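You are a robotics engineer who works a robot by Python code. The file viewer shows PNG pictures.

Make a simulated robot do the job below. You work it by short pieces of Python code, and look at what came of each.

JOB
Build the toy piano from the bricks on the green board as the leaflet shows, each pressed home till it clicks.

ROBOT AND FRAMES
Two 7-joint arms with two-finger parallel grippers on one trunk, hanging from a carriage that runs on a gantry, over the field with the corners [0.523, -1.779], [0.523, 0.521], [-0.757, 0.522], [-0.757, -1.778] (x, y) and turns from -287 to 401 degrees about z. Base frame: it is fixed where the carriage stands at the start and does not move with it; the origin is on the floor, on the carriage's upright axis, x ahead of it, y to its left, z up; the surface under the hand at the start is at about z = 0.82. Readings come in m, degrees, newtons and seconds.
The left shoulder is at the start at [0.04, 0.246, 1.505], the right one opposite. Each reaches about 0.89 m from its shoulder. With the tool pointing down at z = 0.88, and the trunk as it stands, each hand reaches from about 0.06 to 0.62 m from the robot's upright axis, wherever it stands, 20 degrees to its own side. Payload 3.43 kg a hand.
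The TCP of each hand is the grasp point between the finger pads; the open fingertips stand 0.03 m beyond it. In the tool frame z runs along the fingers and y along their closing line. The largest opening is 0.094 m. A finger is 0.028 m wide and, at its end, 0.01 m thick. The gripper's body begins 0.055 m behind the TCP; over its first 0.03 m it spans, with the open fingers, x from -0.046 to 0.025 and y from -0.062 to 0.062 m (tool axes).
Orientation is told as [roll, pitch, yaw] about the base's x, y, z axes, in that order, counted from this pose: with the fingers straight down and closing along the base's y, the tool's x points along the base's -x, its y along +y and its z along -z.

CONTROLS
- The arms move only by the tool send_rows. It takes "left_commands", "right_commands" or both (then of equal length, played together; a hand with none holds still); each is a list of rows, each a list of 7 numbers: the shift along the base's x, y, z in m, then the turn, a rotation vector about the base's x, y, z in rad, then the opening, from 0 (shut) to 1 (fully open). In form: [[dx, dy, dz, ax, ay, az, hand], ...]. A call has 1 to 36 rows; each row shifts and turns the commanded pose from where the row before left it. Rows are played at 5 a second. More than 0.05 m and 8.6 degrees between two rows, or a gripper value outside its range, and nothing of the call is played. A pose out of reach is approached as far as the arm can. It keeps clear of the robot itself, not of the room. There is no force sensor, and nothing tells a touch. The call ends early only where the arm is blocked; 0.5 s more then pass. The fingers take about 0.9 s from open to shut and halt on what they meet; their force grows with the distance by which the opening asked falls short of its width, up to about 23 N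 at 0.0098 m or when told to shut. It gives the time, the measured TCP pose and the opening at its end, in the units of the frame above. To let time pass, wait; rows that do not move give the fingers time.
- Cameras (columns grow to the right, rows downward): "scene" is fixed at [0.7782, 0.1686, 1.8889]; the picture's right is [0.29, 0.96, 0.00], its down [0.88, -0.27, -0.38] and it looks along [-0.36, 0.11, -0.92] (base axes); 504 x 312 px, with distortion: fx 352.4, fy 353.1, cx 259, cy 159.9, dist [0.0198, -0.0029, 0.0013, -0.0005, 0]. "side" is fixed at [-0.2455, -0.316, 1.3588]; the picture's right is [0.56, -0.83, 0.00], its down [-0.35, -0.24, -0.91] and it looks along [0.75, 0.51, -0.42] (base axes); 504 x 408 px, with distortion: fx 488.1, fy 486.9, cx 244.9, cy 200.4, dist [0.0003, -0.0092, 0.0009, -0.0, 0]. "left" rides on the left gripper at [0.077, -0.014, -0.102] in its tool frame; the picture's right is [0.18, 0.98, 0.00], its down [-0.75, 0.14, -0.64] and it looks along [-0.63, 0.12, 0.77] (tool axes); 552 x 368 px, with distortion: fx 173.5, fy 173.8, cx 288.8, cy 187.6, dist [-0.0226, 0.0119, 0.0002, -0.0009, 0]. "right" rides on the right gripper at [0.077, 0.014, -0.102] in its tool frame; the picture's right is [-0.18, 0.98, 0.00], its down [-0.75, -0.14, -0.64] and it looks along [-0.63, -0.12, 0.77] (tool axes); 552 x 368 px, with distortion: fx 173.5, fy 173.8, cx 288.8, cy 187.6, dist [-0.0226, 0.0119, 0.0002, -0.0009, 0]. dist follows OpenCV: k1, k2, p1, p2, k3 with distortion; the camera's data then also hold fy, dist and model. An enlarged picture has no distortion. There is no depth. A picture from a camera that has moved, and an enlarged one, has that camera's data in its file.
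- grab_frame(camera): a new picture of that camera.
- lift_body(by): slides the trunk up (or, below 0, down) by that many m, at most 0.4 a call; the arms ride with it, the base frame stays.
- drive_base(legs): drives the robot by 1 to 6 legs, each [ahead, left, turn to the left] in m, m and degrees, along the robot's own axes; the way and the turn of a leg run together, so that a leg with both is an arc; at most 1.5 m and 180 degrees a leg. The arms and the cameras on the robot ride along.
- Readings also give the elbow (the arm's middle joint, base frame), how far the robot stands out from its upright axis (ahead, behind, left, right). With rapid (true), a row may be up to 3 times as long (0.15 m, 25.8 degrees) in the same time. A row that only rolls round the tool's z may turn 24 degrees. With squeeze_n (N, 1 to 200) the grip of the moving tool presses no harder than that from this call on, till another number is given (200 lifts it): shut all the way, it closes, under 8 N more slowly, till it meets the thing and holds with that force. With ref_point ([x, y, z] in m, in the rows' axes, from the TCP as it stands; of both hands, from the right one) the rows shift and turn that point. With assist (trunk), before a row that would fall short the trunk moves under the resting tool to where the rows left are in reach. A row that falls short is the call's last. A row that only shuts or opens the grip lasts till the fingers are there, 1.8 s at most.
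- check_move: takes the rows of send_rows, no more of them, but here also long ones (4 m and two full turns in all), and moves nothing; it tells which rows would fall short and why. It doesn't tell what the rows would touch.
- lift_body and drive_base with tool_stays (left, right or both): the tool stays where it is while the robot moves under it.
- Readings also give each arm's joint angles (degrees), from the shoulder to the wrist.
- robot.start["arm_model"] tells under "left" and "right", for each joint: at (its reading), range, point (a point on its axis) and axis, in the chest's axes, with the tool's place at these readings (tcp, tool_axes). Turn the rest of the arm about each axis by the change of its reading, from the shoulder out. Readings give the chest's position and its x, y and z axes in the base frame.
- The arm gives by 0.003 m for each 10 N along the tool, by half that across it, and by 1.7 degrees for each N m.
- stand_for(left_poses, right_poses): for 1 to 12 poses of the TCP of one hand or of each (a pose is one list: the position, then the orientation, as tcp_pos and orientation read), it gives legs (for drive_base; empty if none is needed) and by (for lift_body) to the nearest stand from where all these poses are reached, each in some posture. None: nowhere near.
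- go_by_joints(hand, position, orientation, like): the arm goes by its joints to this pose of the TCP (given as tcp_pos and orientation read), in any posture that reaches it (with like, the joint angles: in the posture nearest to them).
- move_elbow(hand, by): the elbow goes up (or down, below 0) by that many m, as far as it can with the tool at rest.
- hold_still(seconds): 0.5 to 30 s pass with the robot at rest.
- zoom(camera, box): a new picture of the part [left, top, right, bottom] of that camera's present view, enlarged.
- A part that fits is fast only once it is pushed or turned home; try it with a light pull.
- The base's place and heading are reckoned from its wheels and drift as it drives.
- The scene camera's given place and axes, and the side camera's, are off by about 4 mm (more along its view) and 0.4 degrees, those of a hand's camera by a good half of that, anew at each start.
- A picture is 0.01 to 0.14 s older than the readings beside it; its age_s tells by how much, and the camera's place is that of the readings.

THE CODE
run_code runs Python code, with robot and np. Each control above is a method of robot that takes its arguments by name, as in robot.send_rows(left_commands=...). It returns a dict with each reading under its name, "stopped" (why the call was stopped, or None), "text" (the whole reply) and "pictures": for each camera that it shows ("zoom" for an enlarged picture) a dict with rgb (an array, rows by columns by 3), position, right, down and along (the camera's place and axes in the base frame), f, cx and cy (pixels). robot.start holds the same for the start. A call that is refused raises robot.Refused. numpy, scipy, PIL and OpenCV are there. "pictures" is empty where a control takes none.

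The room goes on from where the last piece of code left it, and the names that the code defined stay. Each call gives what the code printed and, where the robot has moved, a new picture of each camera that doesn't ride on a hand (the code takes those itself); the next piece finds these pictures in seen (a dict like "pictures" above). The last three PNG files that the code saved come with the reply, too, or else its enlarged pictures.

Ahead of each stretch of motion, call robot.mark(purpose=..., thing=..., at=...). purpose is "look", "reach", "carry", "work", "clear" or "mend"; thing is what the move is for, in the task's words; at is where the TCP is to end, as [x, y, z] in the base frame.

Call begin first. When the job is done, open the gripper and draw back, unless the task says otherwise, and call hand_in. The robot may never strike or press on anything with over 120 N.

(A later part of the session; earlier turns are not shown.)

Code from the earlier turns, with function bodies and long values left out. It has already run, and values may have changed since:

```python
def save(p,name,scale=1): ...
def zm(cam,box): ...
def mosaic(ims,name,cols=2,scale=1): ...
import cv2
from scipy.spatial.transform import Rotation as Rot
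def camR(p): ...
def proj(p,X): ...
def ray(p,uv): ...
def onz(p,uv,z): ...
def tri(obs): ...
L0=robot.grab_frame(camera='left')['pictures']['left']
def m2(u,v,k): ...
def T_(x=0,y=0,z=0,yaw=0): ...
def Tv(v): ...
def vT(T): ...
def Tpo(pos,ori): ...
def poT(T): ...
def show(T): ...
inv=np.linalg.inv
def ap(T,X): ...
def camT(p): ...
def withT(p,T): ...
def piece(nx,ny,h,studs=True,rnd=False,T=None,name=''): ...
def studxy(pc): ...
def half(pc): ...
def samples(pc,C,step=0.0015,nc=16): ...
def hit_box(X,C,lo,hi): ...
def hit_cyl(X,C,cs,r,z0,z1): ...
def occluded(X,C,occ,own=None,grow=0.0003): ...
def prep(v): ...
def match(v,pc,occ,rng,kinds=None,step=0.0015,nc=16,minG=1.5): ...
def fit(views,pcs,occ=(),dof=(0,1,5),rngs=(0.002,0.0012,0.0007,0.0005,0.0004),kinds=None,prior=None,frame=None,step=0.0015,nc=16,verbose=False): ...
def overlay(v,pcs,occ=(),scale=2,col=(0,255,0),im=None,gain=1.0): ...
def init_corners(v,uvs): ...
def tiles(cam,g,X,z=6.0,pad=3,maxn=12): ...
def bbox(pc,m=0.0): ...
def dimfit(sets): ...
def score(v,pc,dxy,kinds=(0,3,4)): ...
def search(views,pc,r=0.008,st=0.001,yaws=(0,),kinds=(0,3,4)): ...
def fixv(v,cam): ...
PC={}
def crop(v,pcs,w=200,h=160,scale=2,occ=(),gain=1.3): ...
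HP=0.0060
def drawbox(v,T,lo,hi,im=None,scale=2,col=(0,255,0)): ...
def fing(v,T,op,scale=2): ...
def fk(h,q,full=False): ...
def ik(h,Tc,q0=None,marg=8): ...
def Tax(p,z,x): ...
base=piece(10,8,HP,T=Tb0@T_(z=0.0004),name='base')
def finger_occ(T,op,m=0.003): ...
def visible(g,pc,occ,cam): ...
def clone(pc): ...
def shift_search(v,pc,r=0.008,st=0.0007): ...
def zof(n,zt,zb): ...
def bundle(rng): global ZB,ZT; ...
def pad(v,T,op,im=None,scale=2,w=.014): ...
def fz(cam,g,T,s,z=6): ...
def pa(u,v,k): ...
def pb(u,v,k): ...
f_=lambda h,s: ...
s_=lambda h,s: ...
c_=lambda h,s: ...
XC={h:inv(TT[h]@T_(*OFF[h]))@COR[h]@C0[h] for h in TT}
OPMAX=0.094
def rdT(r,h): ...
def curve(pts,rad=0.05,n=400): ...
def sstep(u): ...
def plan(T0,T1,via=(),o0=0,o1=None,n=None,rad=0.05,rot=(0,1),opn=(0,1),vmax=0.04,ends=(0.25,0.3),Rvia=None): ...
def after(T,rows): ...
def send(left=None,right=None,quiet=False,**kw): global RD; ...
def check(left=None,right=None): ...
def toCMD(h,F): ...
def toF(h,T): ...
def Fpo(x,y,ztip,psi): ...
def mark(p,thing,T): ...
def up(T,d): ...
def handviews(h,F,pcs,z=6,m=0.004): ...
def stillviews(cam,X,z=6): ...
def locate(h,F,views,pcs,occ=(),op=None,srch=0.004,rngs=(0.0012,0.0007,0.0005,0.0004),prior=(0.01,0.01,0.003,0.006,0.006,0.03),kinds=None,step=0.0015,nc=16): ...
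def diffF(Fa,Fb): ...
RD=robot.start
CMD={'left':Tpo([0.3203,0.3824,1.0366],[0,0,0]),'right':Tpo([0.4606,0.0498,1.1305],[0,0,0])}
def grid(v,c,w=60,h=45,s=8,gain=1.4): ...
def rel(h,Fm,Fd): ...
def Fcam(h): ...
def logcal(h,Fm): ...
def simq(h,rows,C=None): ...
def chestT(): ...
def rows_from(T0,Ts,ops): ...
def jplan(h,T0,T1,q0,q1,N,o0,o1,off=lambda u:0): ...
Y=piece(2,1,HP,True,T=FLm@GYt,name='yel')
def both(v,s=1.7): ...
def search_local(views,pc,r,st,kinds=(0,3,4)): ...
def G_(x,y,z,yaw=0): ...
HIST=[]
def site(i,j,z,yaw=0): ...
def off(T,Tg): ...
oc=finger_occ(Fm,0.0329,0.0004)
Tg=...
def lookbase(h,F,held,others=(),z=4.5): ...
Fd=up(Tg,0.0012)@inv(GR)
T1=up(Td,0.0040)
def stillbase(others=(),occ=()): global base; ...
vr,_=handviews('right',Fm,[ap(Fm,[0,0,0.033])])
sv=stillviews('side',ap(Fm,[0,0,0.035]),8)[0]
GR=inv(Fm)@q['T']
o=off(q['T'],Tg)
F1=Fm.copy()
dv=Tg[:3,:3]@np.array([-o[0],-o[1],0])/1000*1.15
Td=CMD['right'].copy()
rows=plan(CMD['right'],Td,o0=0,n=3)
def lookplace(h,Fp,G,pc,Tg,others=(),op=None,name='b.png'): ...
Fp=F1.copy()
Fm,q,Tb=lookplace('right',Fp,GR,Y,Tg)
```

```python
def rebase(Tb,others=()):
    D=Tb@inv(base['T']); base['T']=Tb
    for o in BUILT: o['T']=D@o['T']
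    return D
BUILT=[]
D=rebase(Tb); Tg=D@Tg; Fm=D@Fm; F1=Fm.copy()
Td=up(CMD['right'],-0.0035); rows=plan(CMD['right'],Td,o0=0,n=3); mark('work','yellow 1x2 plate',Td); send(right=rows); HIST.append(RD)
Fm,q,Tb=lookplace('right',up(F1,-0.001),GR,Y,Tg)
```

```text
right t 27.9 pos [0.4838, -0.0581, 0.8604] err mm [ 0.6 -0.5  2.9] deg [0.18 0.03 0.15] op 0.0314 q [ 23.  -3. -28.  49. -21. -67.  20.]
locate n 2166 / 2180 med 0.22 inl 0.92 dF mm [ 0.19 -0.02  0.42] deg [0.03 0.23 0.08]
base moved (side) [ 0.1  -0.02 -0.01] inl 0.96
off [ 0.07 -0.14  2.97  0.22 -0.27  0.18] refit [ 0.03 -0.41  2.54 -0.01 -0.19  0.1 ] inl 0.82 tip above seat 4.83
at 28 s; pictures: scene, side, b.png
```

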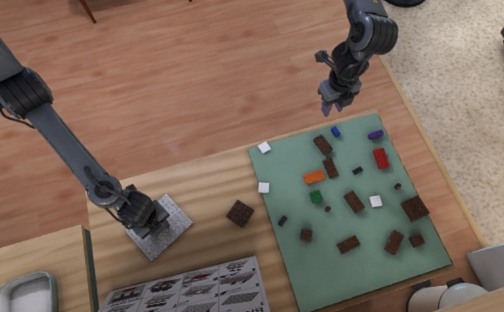

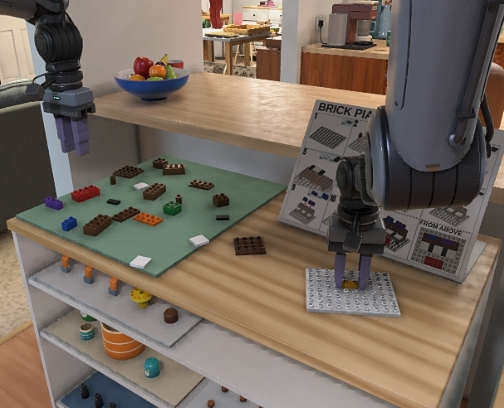

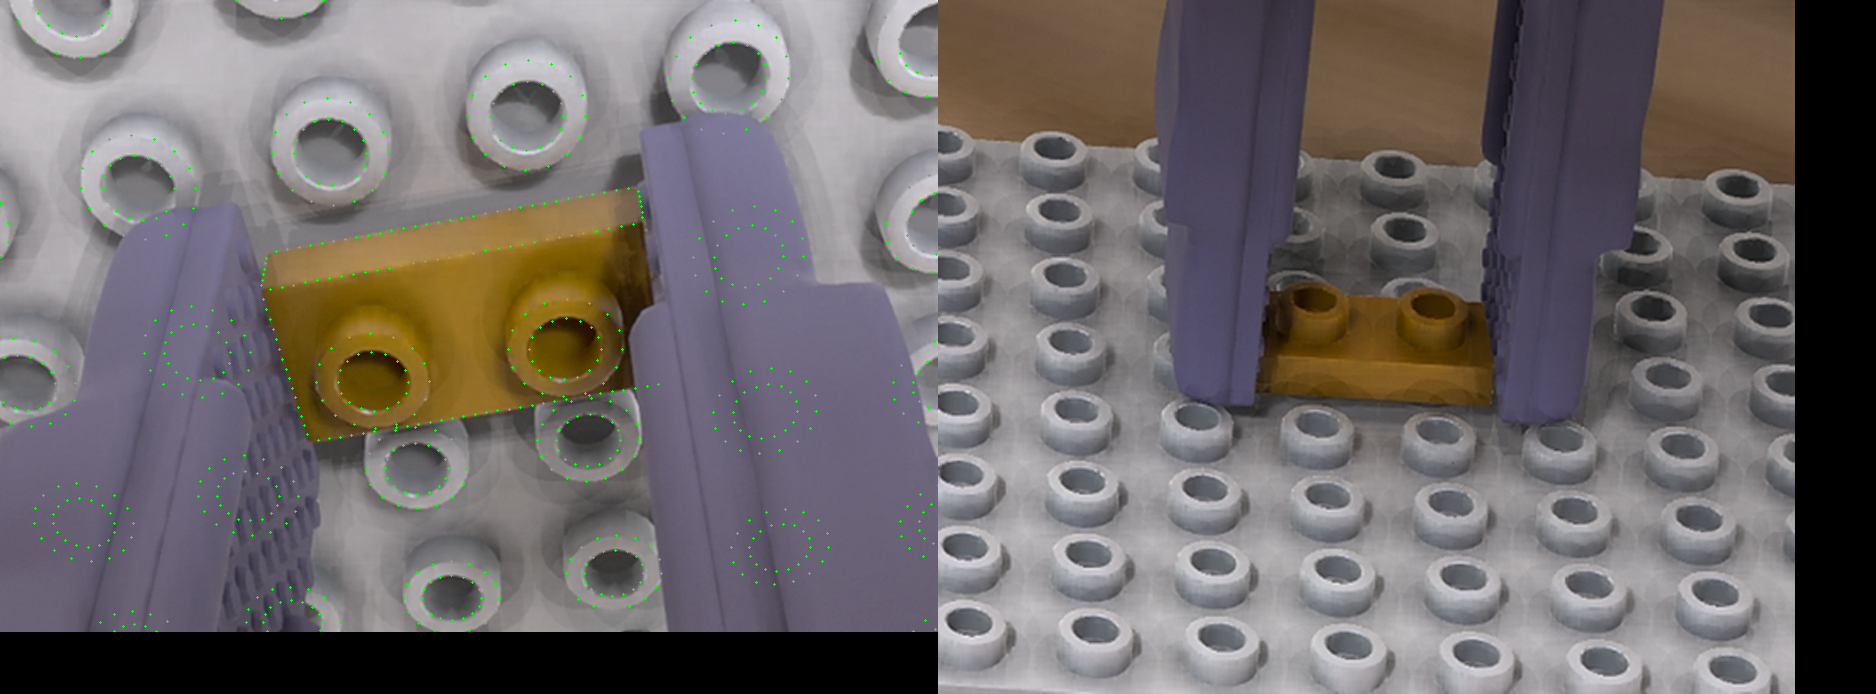

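```python
D=rebase(Tb); Tg=D@Tg; Fm=D@Fm; F1=Fm.copy()
o1=0.037/OPMAX; o2=0.006/OPMAX
rows=[[0,0,0.0025,0,0,0,0],[0,0,0,0,0,0,o1],[0,0,0.005,0,0,0,o1],[0,0,0.006,0,0,0,o1],[0,0,0.001,0,0,0,o1],[0,0,0,0,0,0,o2]]
mark('work','yellow 1x2 plate',up(CMD['right'],0.0145)); send(right=rows); HIST.append(RD)
Fp=up(F1,0.0112); Y['T']=up(Tg,0.002)
Fm=lookbase('right',Fp,Y)
def fitstill(pc,Tg,occ,others=(),vh=(),zs=np.arange(-0.001,0.0051,0.0005),name='b.png'):
    sv=stillviews('side',ap(Tg,[0,0,pc['h']*.5]),8)[0]; best=None
    for z in zs:
        q=clone(pc); q['T']=up(Tg,z); s=sum(score(v,q,np.zeros((1,3)),(0,3,4))[0] for v in [sv]+list(vh))
        if best is None or s>best[0]: best=(s,q)
    q=best[1]; i=fit([sv]+list(vh),q,list(occ)+[base]+list(others),dof=range(6),prior=[.0005,.0003,.003,.02,.02,.01],rngs=(0.0006,0.0004,0.0004),step=0.0008,nc=24)
    print('seat off',off(q['T'],Tg),'n',i['n'],'inl',round(i['inl'],2))
    mosaic([overlay(v,[q],list(occ)+[base]+list(others),scale=1.7,gain=1.4) for v in [sv]+list(vh)]+[cv2.resize(sv['rgb'],None,fx=1.7,fy=1.7,interpolation=cv2.INTER_CUBIC)],name,2); return q
Tb,_=stillbase(occ=finger_occ(Fm,0.006)+[Y]); D=rebase(Tb); Tg=D@Tg; Fm=D@Fm
vr,_=handviews('right',Fm,[ap(Tg,[0,0,0.005])])
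q=fitstill(Y,Tg,finger_occ(Fm,0.0075,0.0005),vh=vr); print('F rel target',off(Fm@T_(0,0,.03)@G_(0,0,0,90),Tg))
```

```text
right t 30.6 pos [0.4837, -0.0568, 0.8719] err mm [ 0.5  0.8 -0.1] deg [0.18 0.03 0.15] op 0.0066 q [ 21.  -3. -27.  53. -22. -70.  20.]
locate n 3064 / 3092 med 0.18 inl 0.95 dF mm [-0.5  -0.72  0.39] deg [-0.01  0.01 -0.08]
base moved (side) [-0.75  0.09 -0.01] inl 0.97
seat off [-0.15 -0.14  3.01  0.28  0.13 -0.06] n 169 inl 0.91
F rel target [-0.55  0.41 16.42 -1.25  0.02 -0.52]
at 31 s; pictures: scene, side, b.png
```

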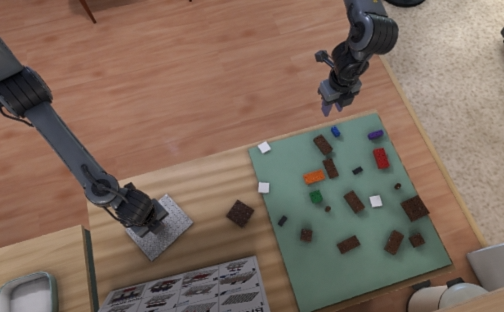

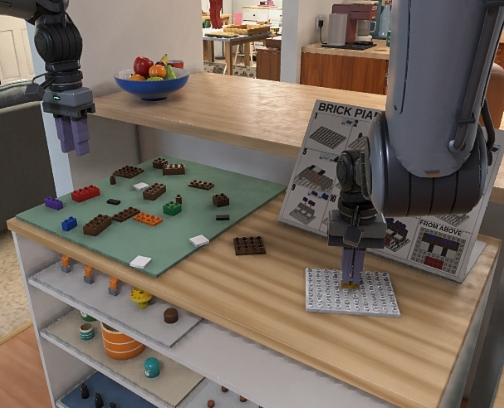

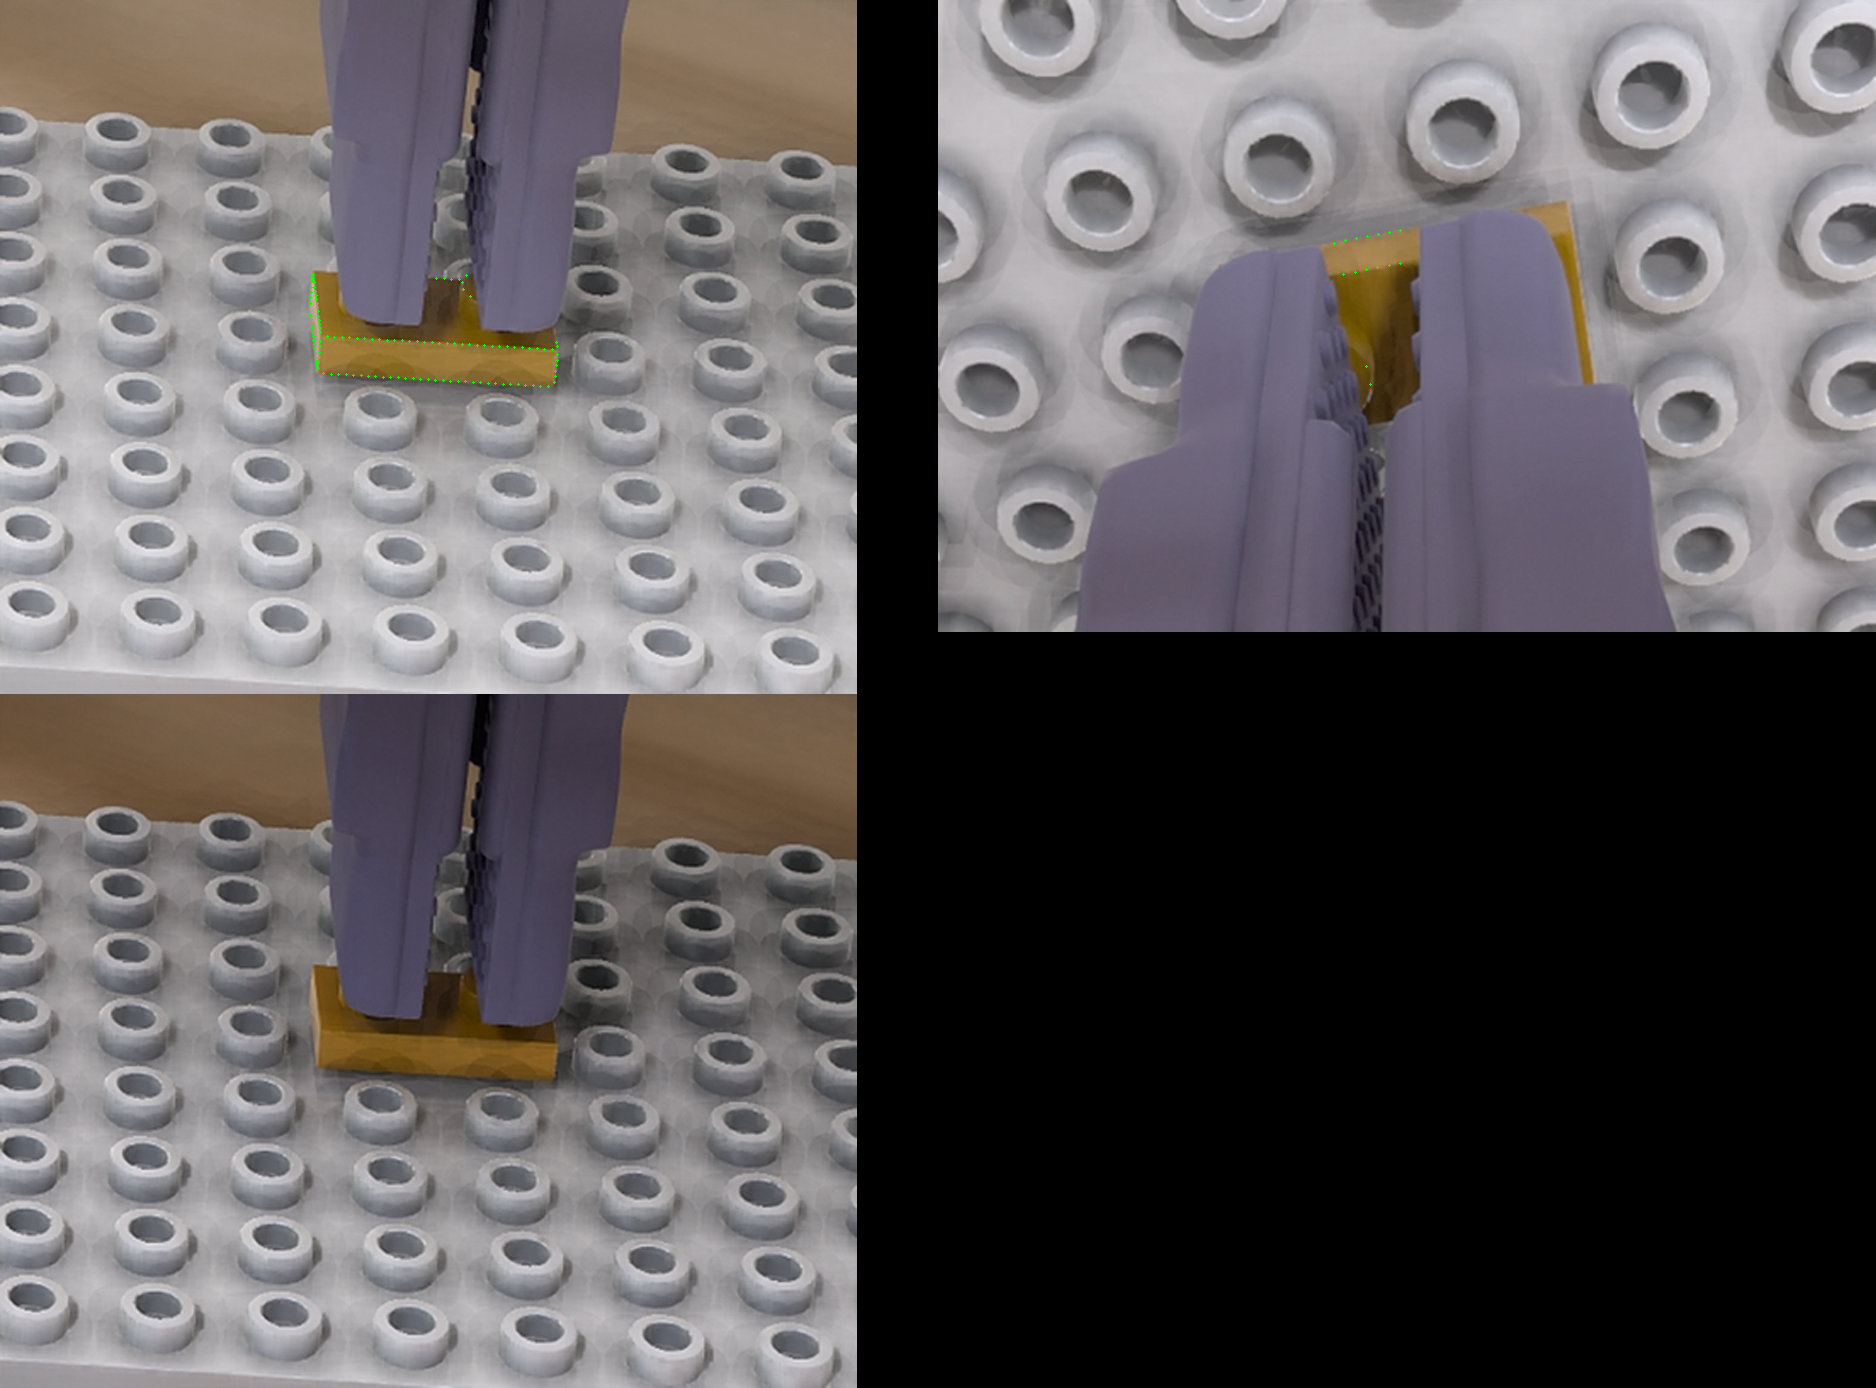

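```python
def Ftip(Tg,z,yaw=0,x=0,y=0): return Tg@T_(x,y,z)@inv(G_(0,0,0.03,yaw))
Fd=Ftip(Tg,0.0103-0.006,90); Td=rel('right',Fm,Fd)
rows=rows_from(CMD['right'],[up(Td,z) for z in(0.0105,0.008,0.005,0.002,0)],[0.006]*5)
mark('work','yellow 1x2 plate',Td); send(right=rows); HIST.append(RD)
Fp=up(Fd,0.006); Y['T']=Tg.copy(); Fm=lookbase('right',Fp,Y)
Tb,_=stillbase(occ=finger_occ(Fm,0.006)+[Y]); D=rebase(Tb); Tg=D@Tg; Fm=D@Fm
vr,_=handviews('right',Fm,[ap(Tg,[0,0,0.005])])
q=fitstill(Y,Tg,finger_occ(Fm,0.0075,0.0005),vh=vr); print('F rel target',off(Fm@T_(0,0,.03)@G_(0,0,0,90),Tg))
```

```text
right t 32.0 pos [0.4856, -0.0561, 0.8659] err mm [1.7 0.6 6. ] deg [ 0.11 -0.07  0.24] op 0.0065 q [ 24.  -4. -27.  48. -22. -70.  19.]
locate n 2863 / 2883 med 0.2 inl 0.94 dF mm [0.19 0.43 0.44] deg [-0.05  0.17  0.08]
base moved (side) [0.6  1.57 0.04] inl 0.96
seat off [-0.13 -0.14  0.22  0.8  -0.2   0.04] n 84 inl 0.95
F rel target [ 0.31 -0.28 10.74  0.17 -0.03  0.08]
at 32 s; pictures: scene, side, b.png
```

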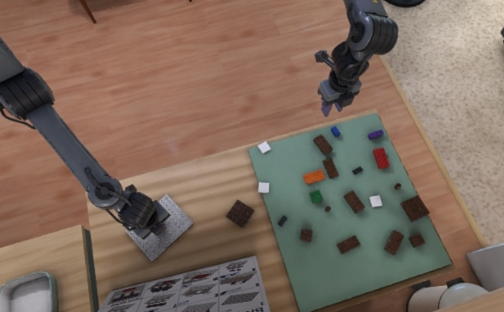

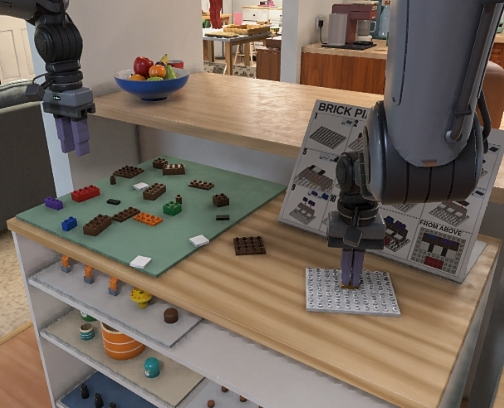

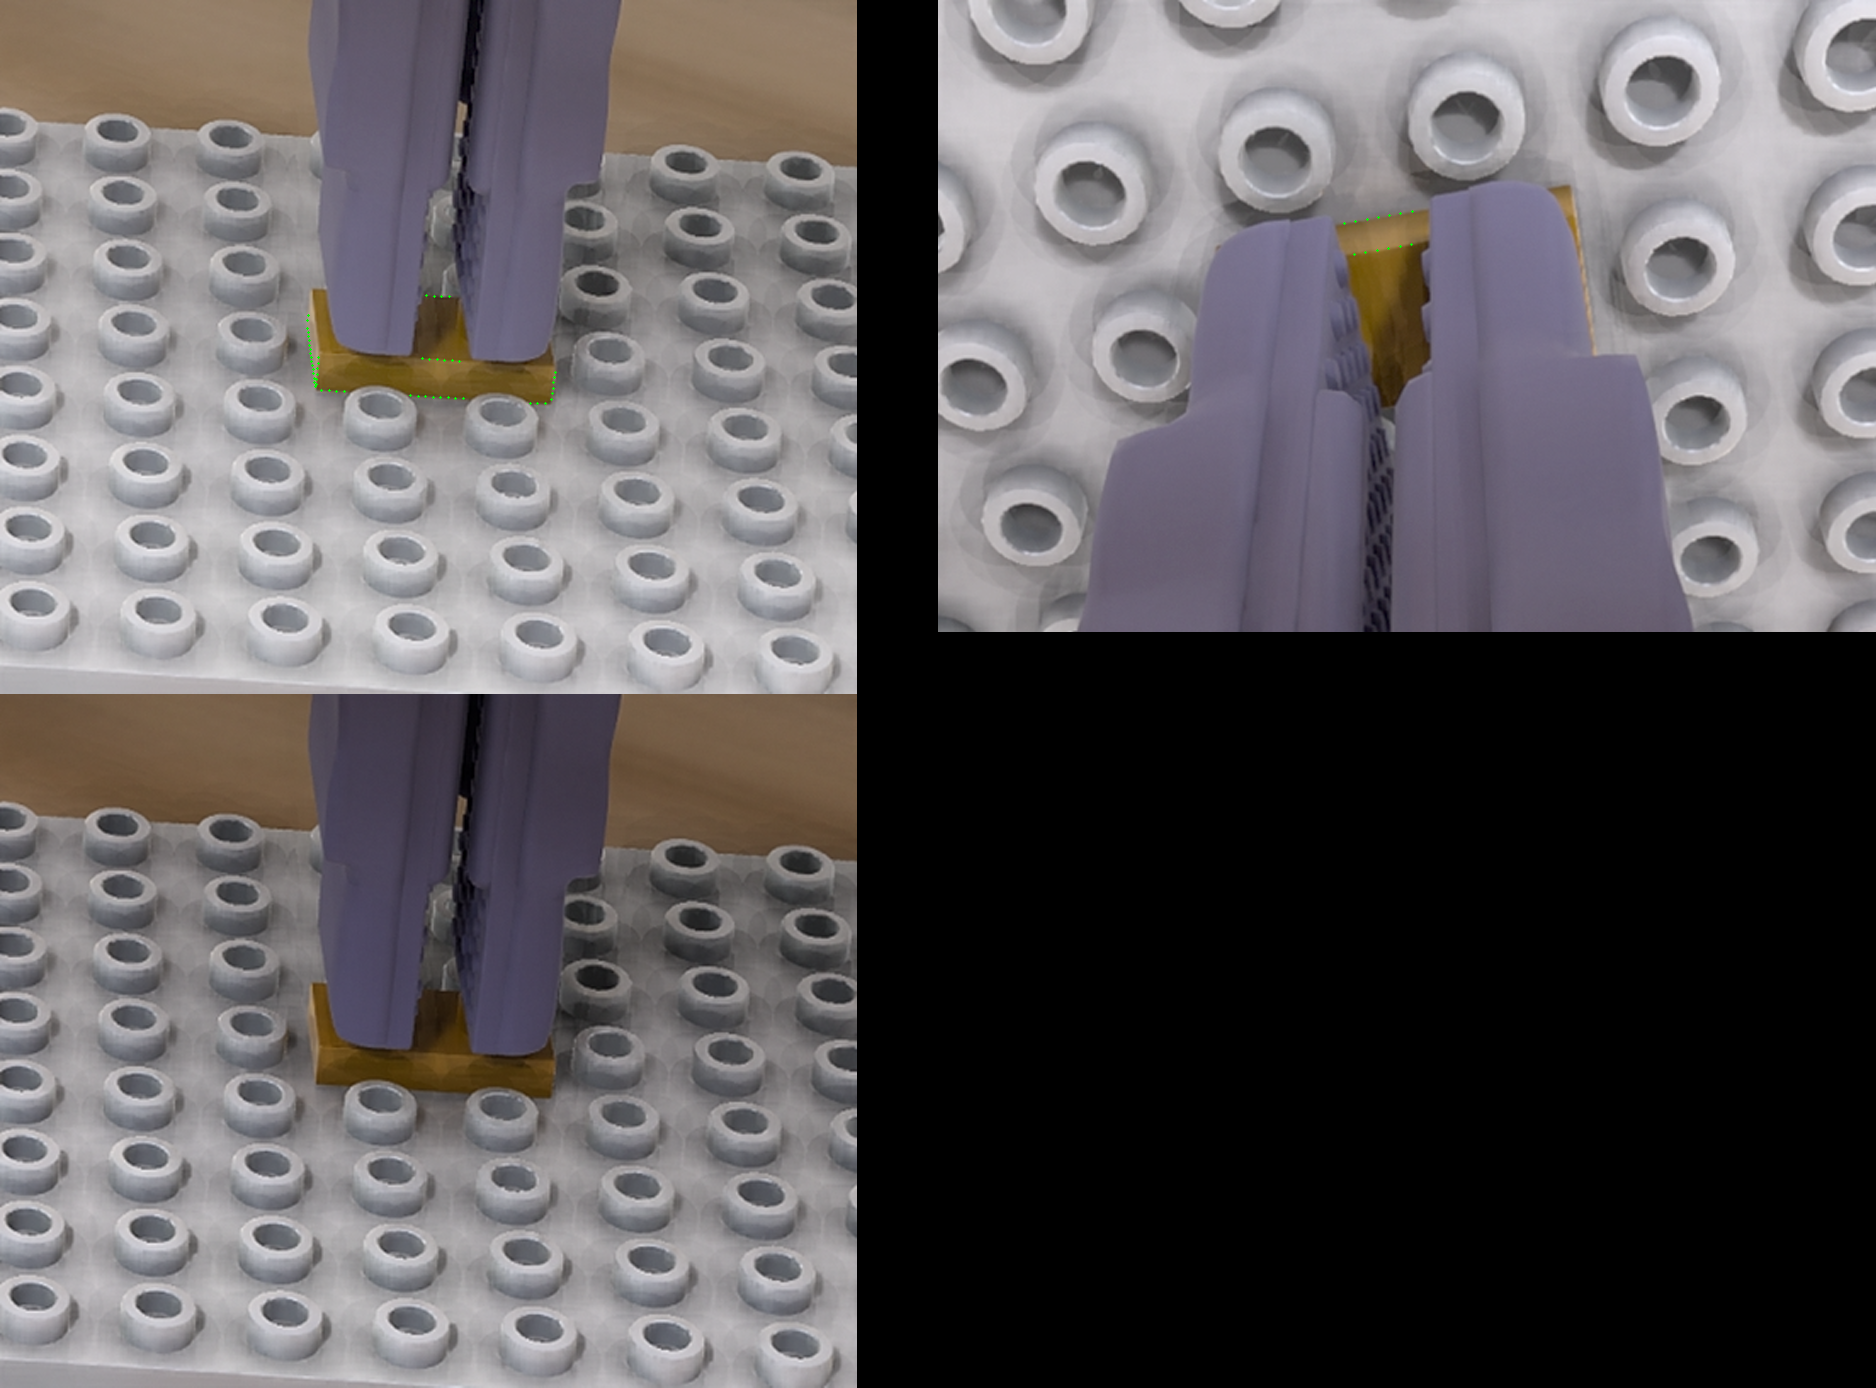

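```python
HS=0.00637; GAP=HS-HP
Y['T']=site(4.5,3,HS); BUILT.append(Y)
Tp=Tpo([0.23,-0.50,0.92],[0,0,-35])
rows=plan(CMD['right'],Tp,via=[up(CMD['right'],0.065)[:3,3]],o0=0.006,o1=0.03,rad=0.04,rot=(0.1,1),opn=(0.2,1)); t=check(right=rows); print(len(rows),t)
if t.startswith('every'):
    mark('clear','yellow 1x2 plate',Tp); send(right=rows); HIST.append(RD)
    Tb,_=stillbase([Y]); rebase(Tb)
    sc=stillviews('scene',ap(Y['T'],[0,0,0.003]),8)
    q=fitstill(Y,Y['T'],[],vh=sc)
    print(RD['text'])
```

```text
20 every row is in reach
right t 36.9 pos [0.2303, -0.4998, 0.9205] err mm [0.3 0.2 0.5] deg [-0.06 -0.08  0.3 ] op 0.0294 q [ -8.  -8.  58.  97. -32. -86.   9.]
base moved (side) [-0.1   0.04  0.08] inl 0.43
seat off [-0.01 -0.03  2.75 -0.39 -0.16 -0.24] n 246 inl 0.99
time_s: 36.9
left_tcp_pos: [0.3507, 0.5073, 1.0481]
left_orientation: [-0.2, 0.0, 4.9]
left_opening: 0.0309
left_joint angles: [1.7, 66.1, -12.2, 93.7, -81.3, -24.3, 99.6]
left_elbow: [0.0749, 0.5519, 1.3622]
right_tcp_pos: [0.2303, -0.4998, 0.9205]
right_orientation: [0.0, -0.1, -34.7]
right_opening: 0.0294
right_joint angles: [-7.5, -7.6, 57.6, 96.9, -32.4, -85.6, 9.1]
right_elbow: [0.0144, -0.2285, 1.1673]
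right joints allow a turn about the tool's z of: [330.0, -290.0]
trunk travel left (down, up): [-0.738, 0.043]
robot x, y, heading: [-0.0031, 0.0035, 0.2]
stands out: [0.399, 0.094, 0.624, 0.553]
chest position: [0.0001, -0.001, 1.5036]
chest axes: [[1.0, 0.0, 0.0], [0.0, 1.0, 0.0], [0.0, 0.0, 1.0]]
at 37 s; pictures: scene, side, b.png
```

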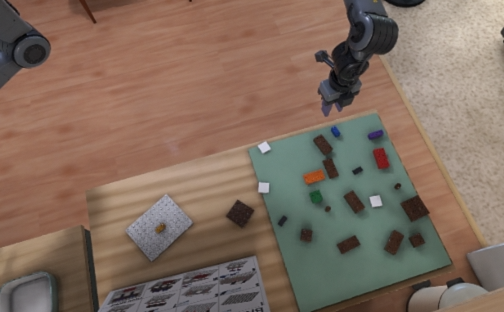

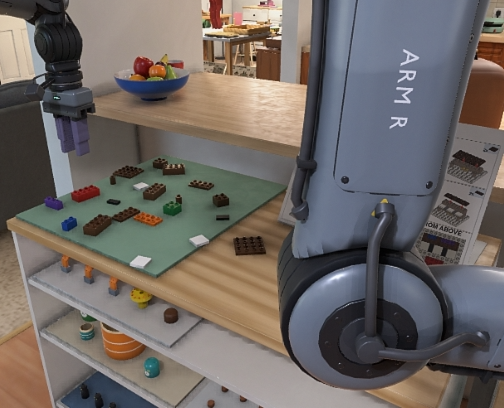

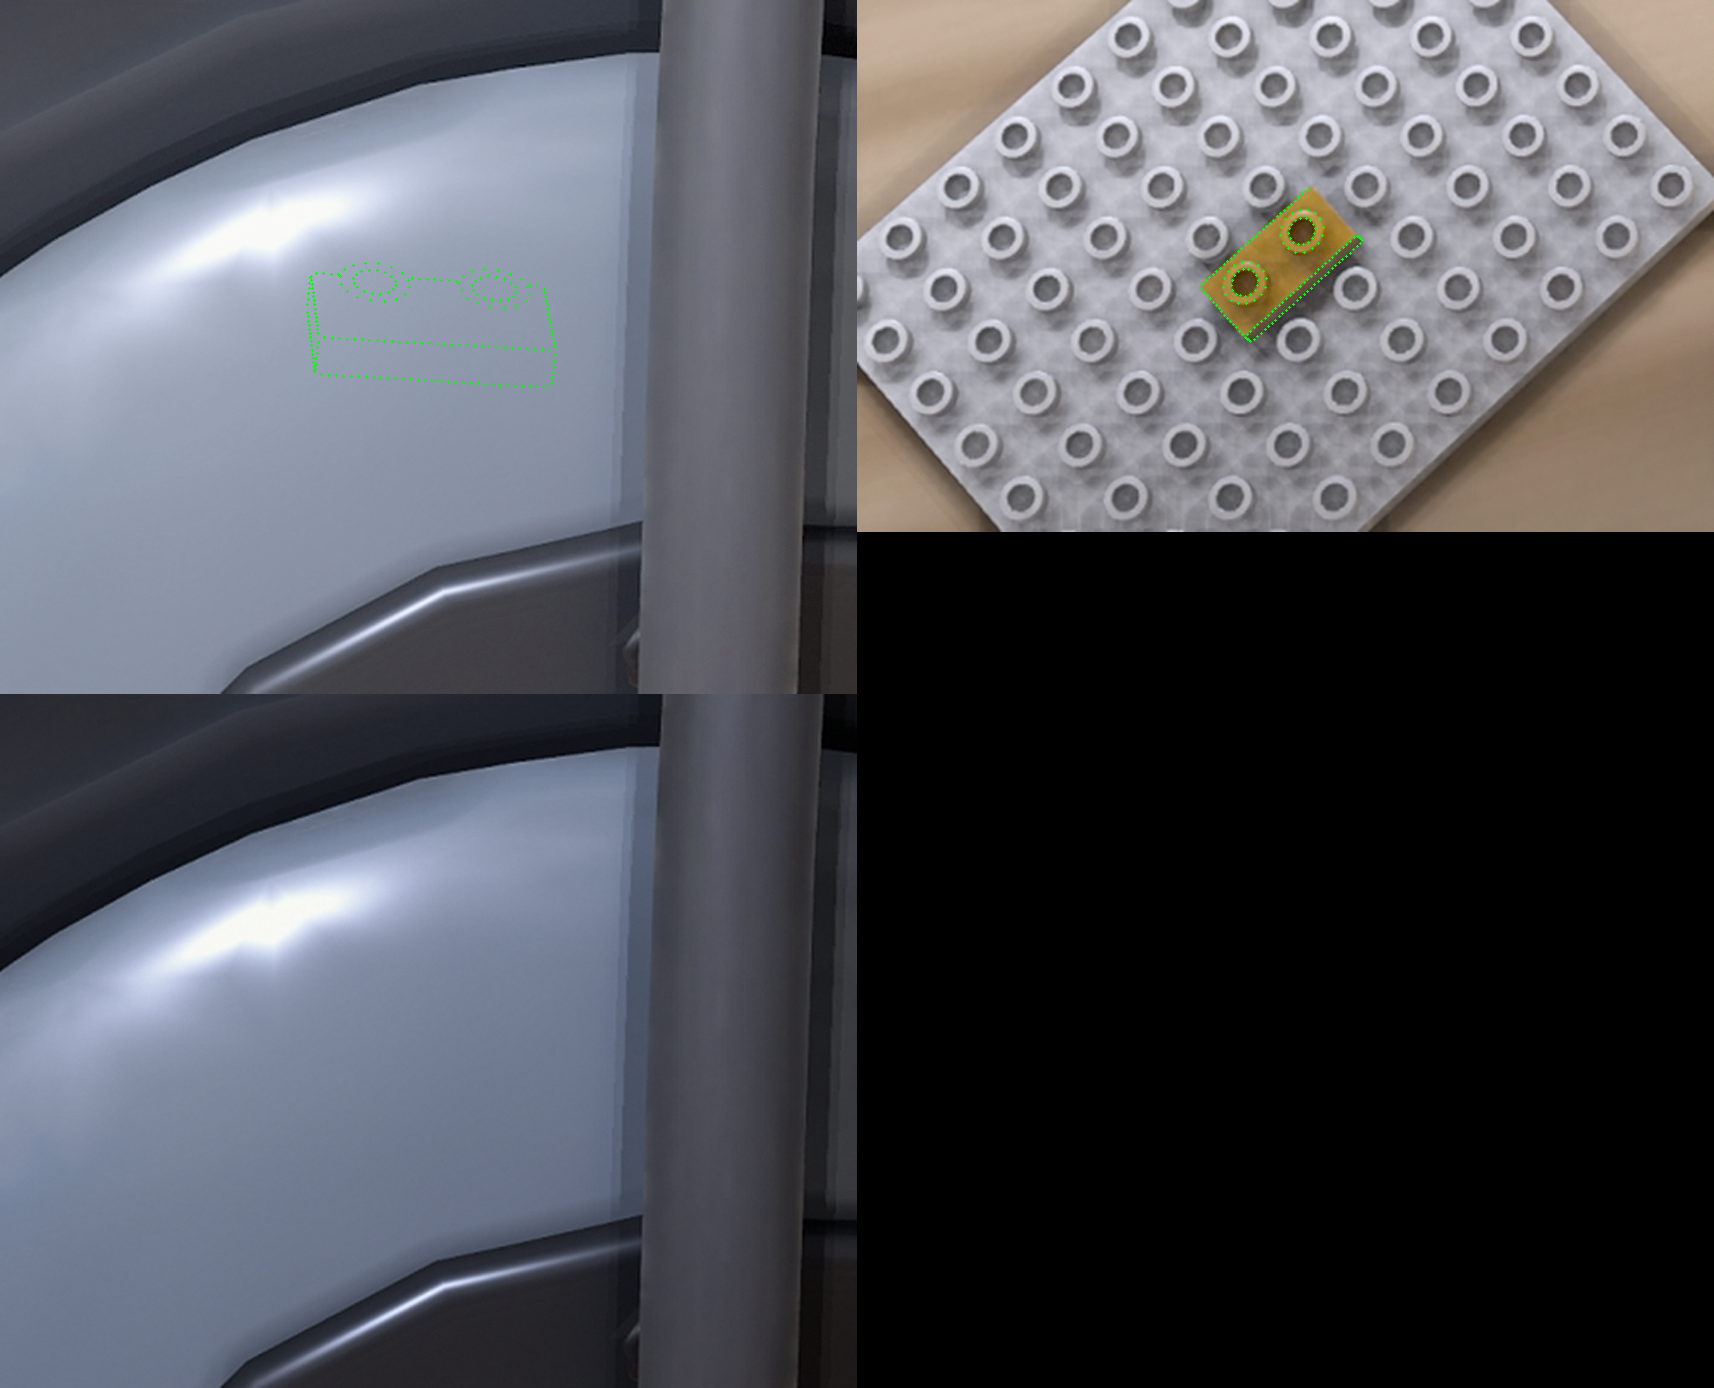

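```python
V=stillviews('scene',bbox(base)); qb=clone(base); i=fit(V,qb,[Y],dof=(0,1,5),kinds=(0,3,4),rngs=(0.0015,0.0008,0.0005),verbose=True); rebase(qb['T'])
q=clone(Y); i=fit(sc,q,[base],dof=(0,1,2,5),prior=[.00005,.00005,.004,.02,.02,.01],rngs=(0.001,0.0006,0.0004),step=0.0008,nc=24,verbose=True); print(off(q['T'],Y['T']))
print(show(base['T']))
```

```text
{'n': np.int64(4677), 'N': np.int64(4679), 'inl': np.float64(1.0), 'med': np.float64(0.12), 'sd': array([0.01, 0.01, 0.01]), 'x': array([ 0.15, -1.04, -0.11])}
{'n': np.int64(246), 'N': np.int64(246), 'inl': np.float64(0.99), 'med': np.float64(0.22), 'sd': array([0.03, 0.05, 0.18, 0.21]), 'x': array([-0.01, -0.  , -0.34, -0.17])}
[-0.01 -0.   -0.34  0.    0.   -0.17]
[476.79 -60.12 823.45   0.     0.   -61.9 ]
at 37 s; pictures: 354_zoom.png, 355_zoom.png
```

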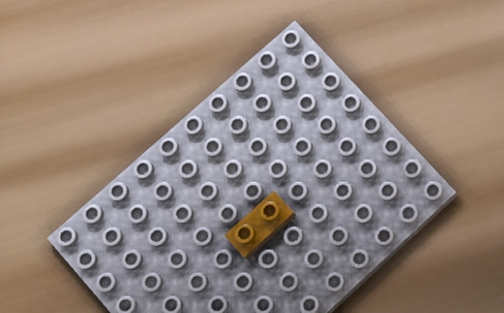

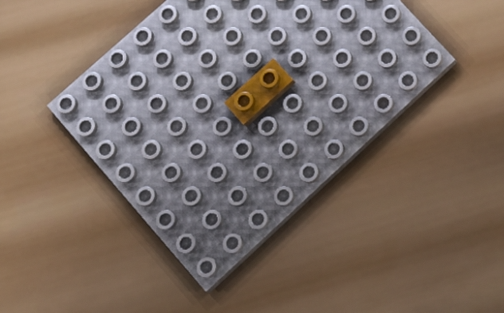

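```python
Cb=chestT(); pre={h:rdT(RD,h) for h in CMD}
robot.mark(purpose='reach',thing='brown round brick (leg)',at=[0.579,0.441,1.048])
RD=robot.drive_base(legs=[[0.016,0.137,-25]]); print(RD['stopped'],RD['robot x, y, heading'],RD['chest position'],RD['left_tcp_pos'])
robot.mark(purpose='reach',thing='brown round brick (leg)',at=[0.579,0.441,0.933])
RD=robot.lift_body(by=-0.115); print(RD['text'])
Ca=chestT()
for h in CMD: CMD[h]=Ca@inv(Cb)@CMD[h]; print(h,diffF(CMD[h],rdT(RD,h)))
```

```text
None [0.0458, 0.1315, -24.6] [0.0442, 0.1332, 1.5045] [0.5747, 0.4504, 1.049]
time_s: 40.7
left_tcp_pos: [0.5755, 0.4504, 0.9349]
left_orientation: [-0.1, 0.0, -19.6]
left_opening: 0.0309
left_joint angles: [1.6, 66.2, -12.1, 93.7, -81.3, -24.2, 99.6]
left_elbow: [0.3399, 0.603, 1.2497]
right_tcp_pos: [0.0477, -0.4179, 0.8057]
right_orientation: [0.1, -0.2, -59.1]
right_opening: 0.0294
right_joint angles: [-7.4, -7.6, 57.8, 96.9, -32.8, -85.7, 9.4]
right_elbow: [-0.0392, -0.0819, 1.0524]
trunk travel left (down, up): [-0.622, 0.159]
robot x, y, heading: [0.046, 0.1319, -24.6]
stands out: [0.399, 0.094, 0.625, 0.554]
chest position: [0.0446, 0.1334, 1.3905]
chest axes: [[0.9105, -0.4136, 0.0], [0.4136, 0.9105, -0.0001], [0.0, 0.0001, 1.0]]
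left [-0.03 -0.85 -1.95 -0.09  0.03 -0.17]
right [ 0.16 -1.82 -1.25 -0.12 -0.19  0.33]
at 41 s; pictures: scene, side
```

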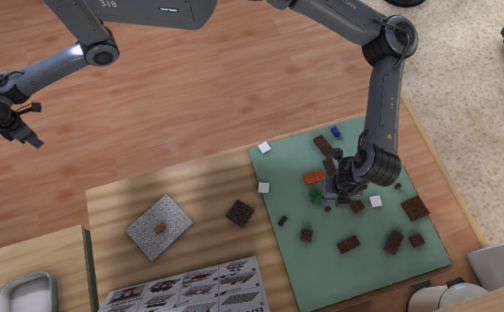

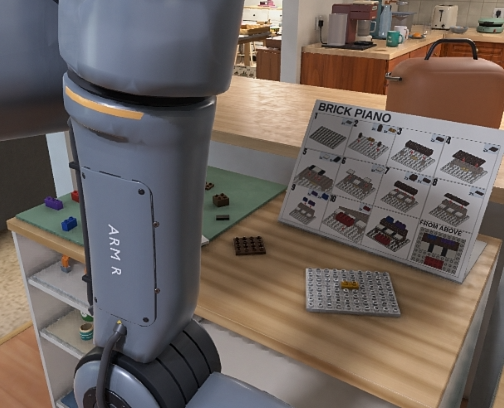

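```python
mosaic([zm('side',b)['rgb'] for b in ([290,155,350,204],[328,160,388,209],[372,168,432,217],[282,185,342,234])],'a.png',2,1.7)
sv=stillviews('side',bbox(base)); q=fitstill(Y,Y['T'],[],name='c.png')
LOOSE=[n for n in PC if n!='yel']
def near(h,F,k=4,must=()):
    g=withT(L0,F@XC[h]); oc=finger_occ(F,RD[h+'_opening']); tip=ap(F,[0,0,.03])[0]
    c=[n for n in LOOSE if n not in must and visible(g,PC[n],oc,h)]; c.sort(key=lambda n:np.linalg.norm(PC[n]['T'][:3,3]-tip)); return list(must)+c[:k]
F=toF('left',rdT(RD,'left')); ns=near('left',F,5); print(ns)
V,g=handviews('left',F,[ap(PC[n]['T'],[0,0,PC[n]['h']]) for n in ns],z=5)
ns.sort(key=lambda n:-PC[n]['nx']*PC[n]['ny']*PC[n]['studs'])
Fm,V=locate('left',F,V,[PC[n] for n in ns],srch=0.007,rngs=(0.002,0.0012,0.0007,0.0005,0.0004))
mosaic([overlay(v,[PC[n] for n in ns],scale=1.1) for v in V],'b.png',3)
```

```text
seat off [ 0.13  0.01  0.   -0.61  0.09  0.02] n 246 inl 0.78
['r1', 'grn', 'b24b', 'w3', 'blk1']
locate n 1434 / 1443 med 0.24 inl 0.88 dF mm [-1.43 -0.38  0.65] deg [-0.04 -0.07  0.12]
at 41 s; pictures: a.png, c.png, b.png
```

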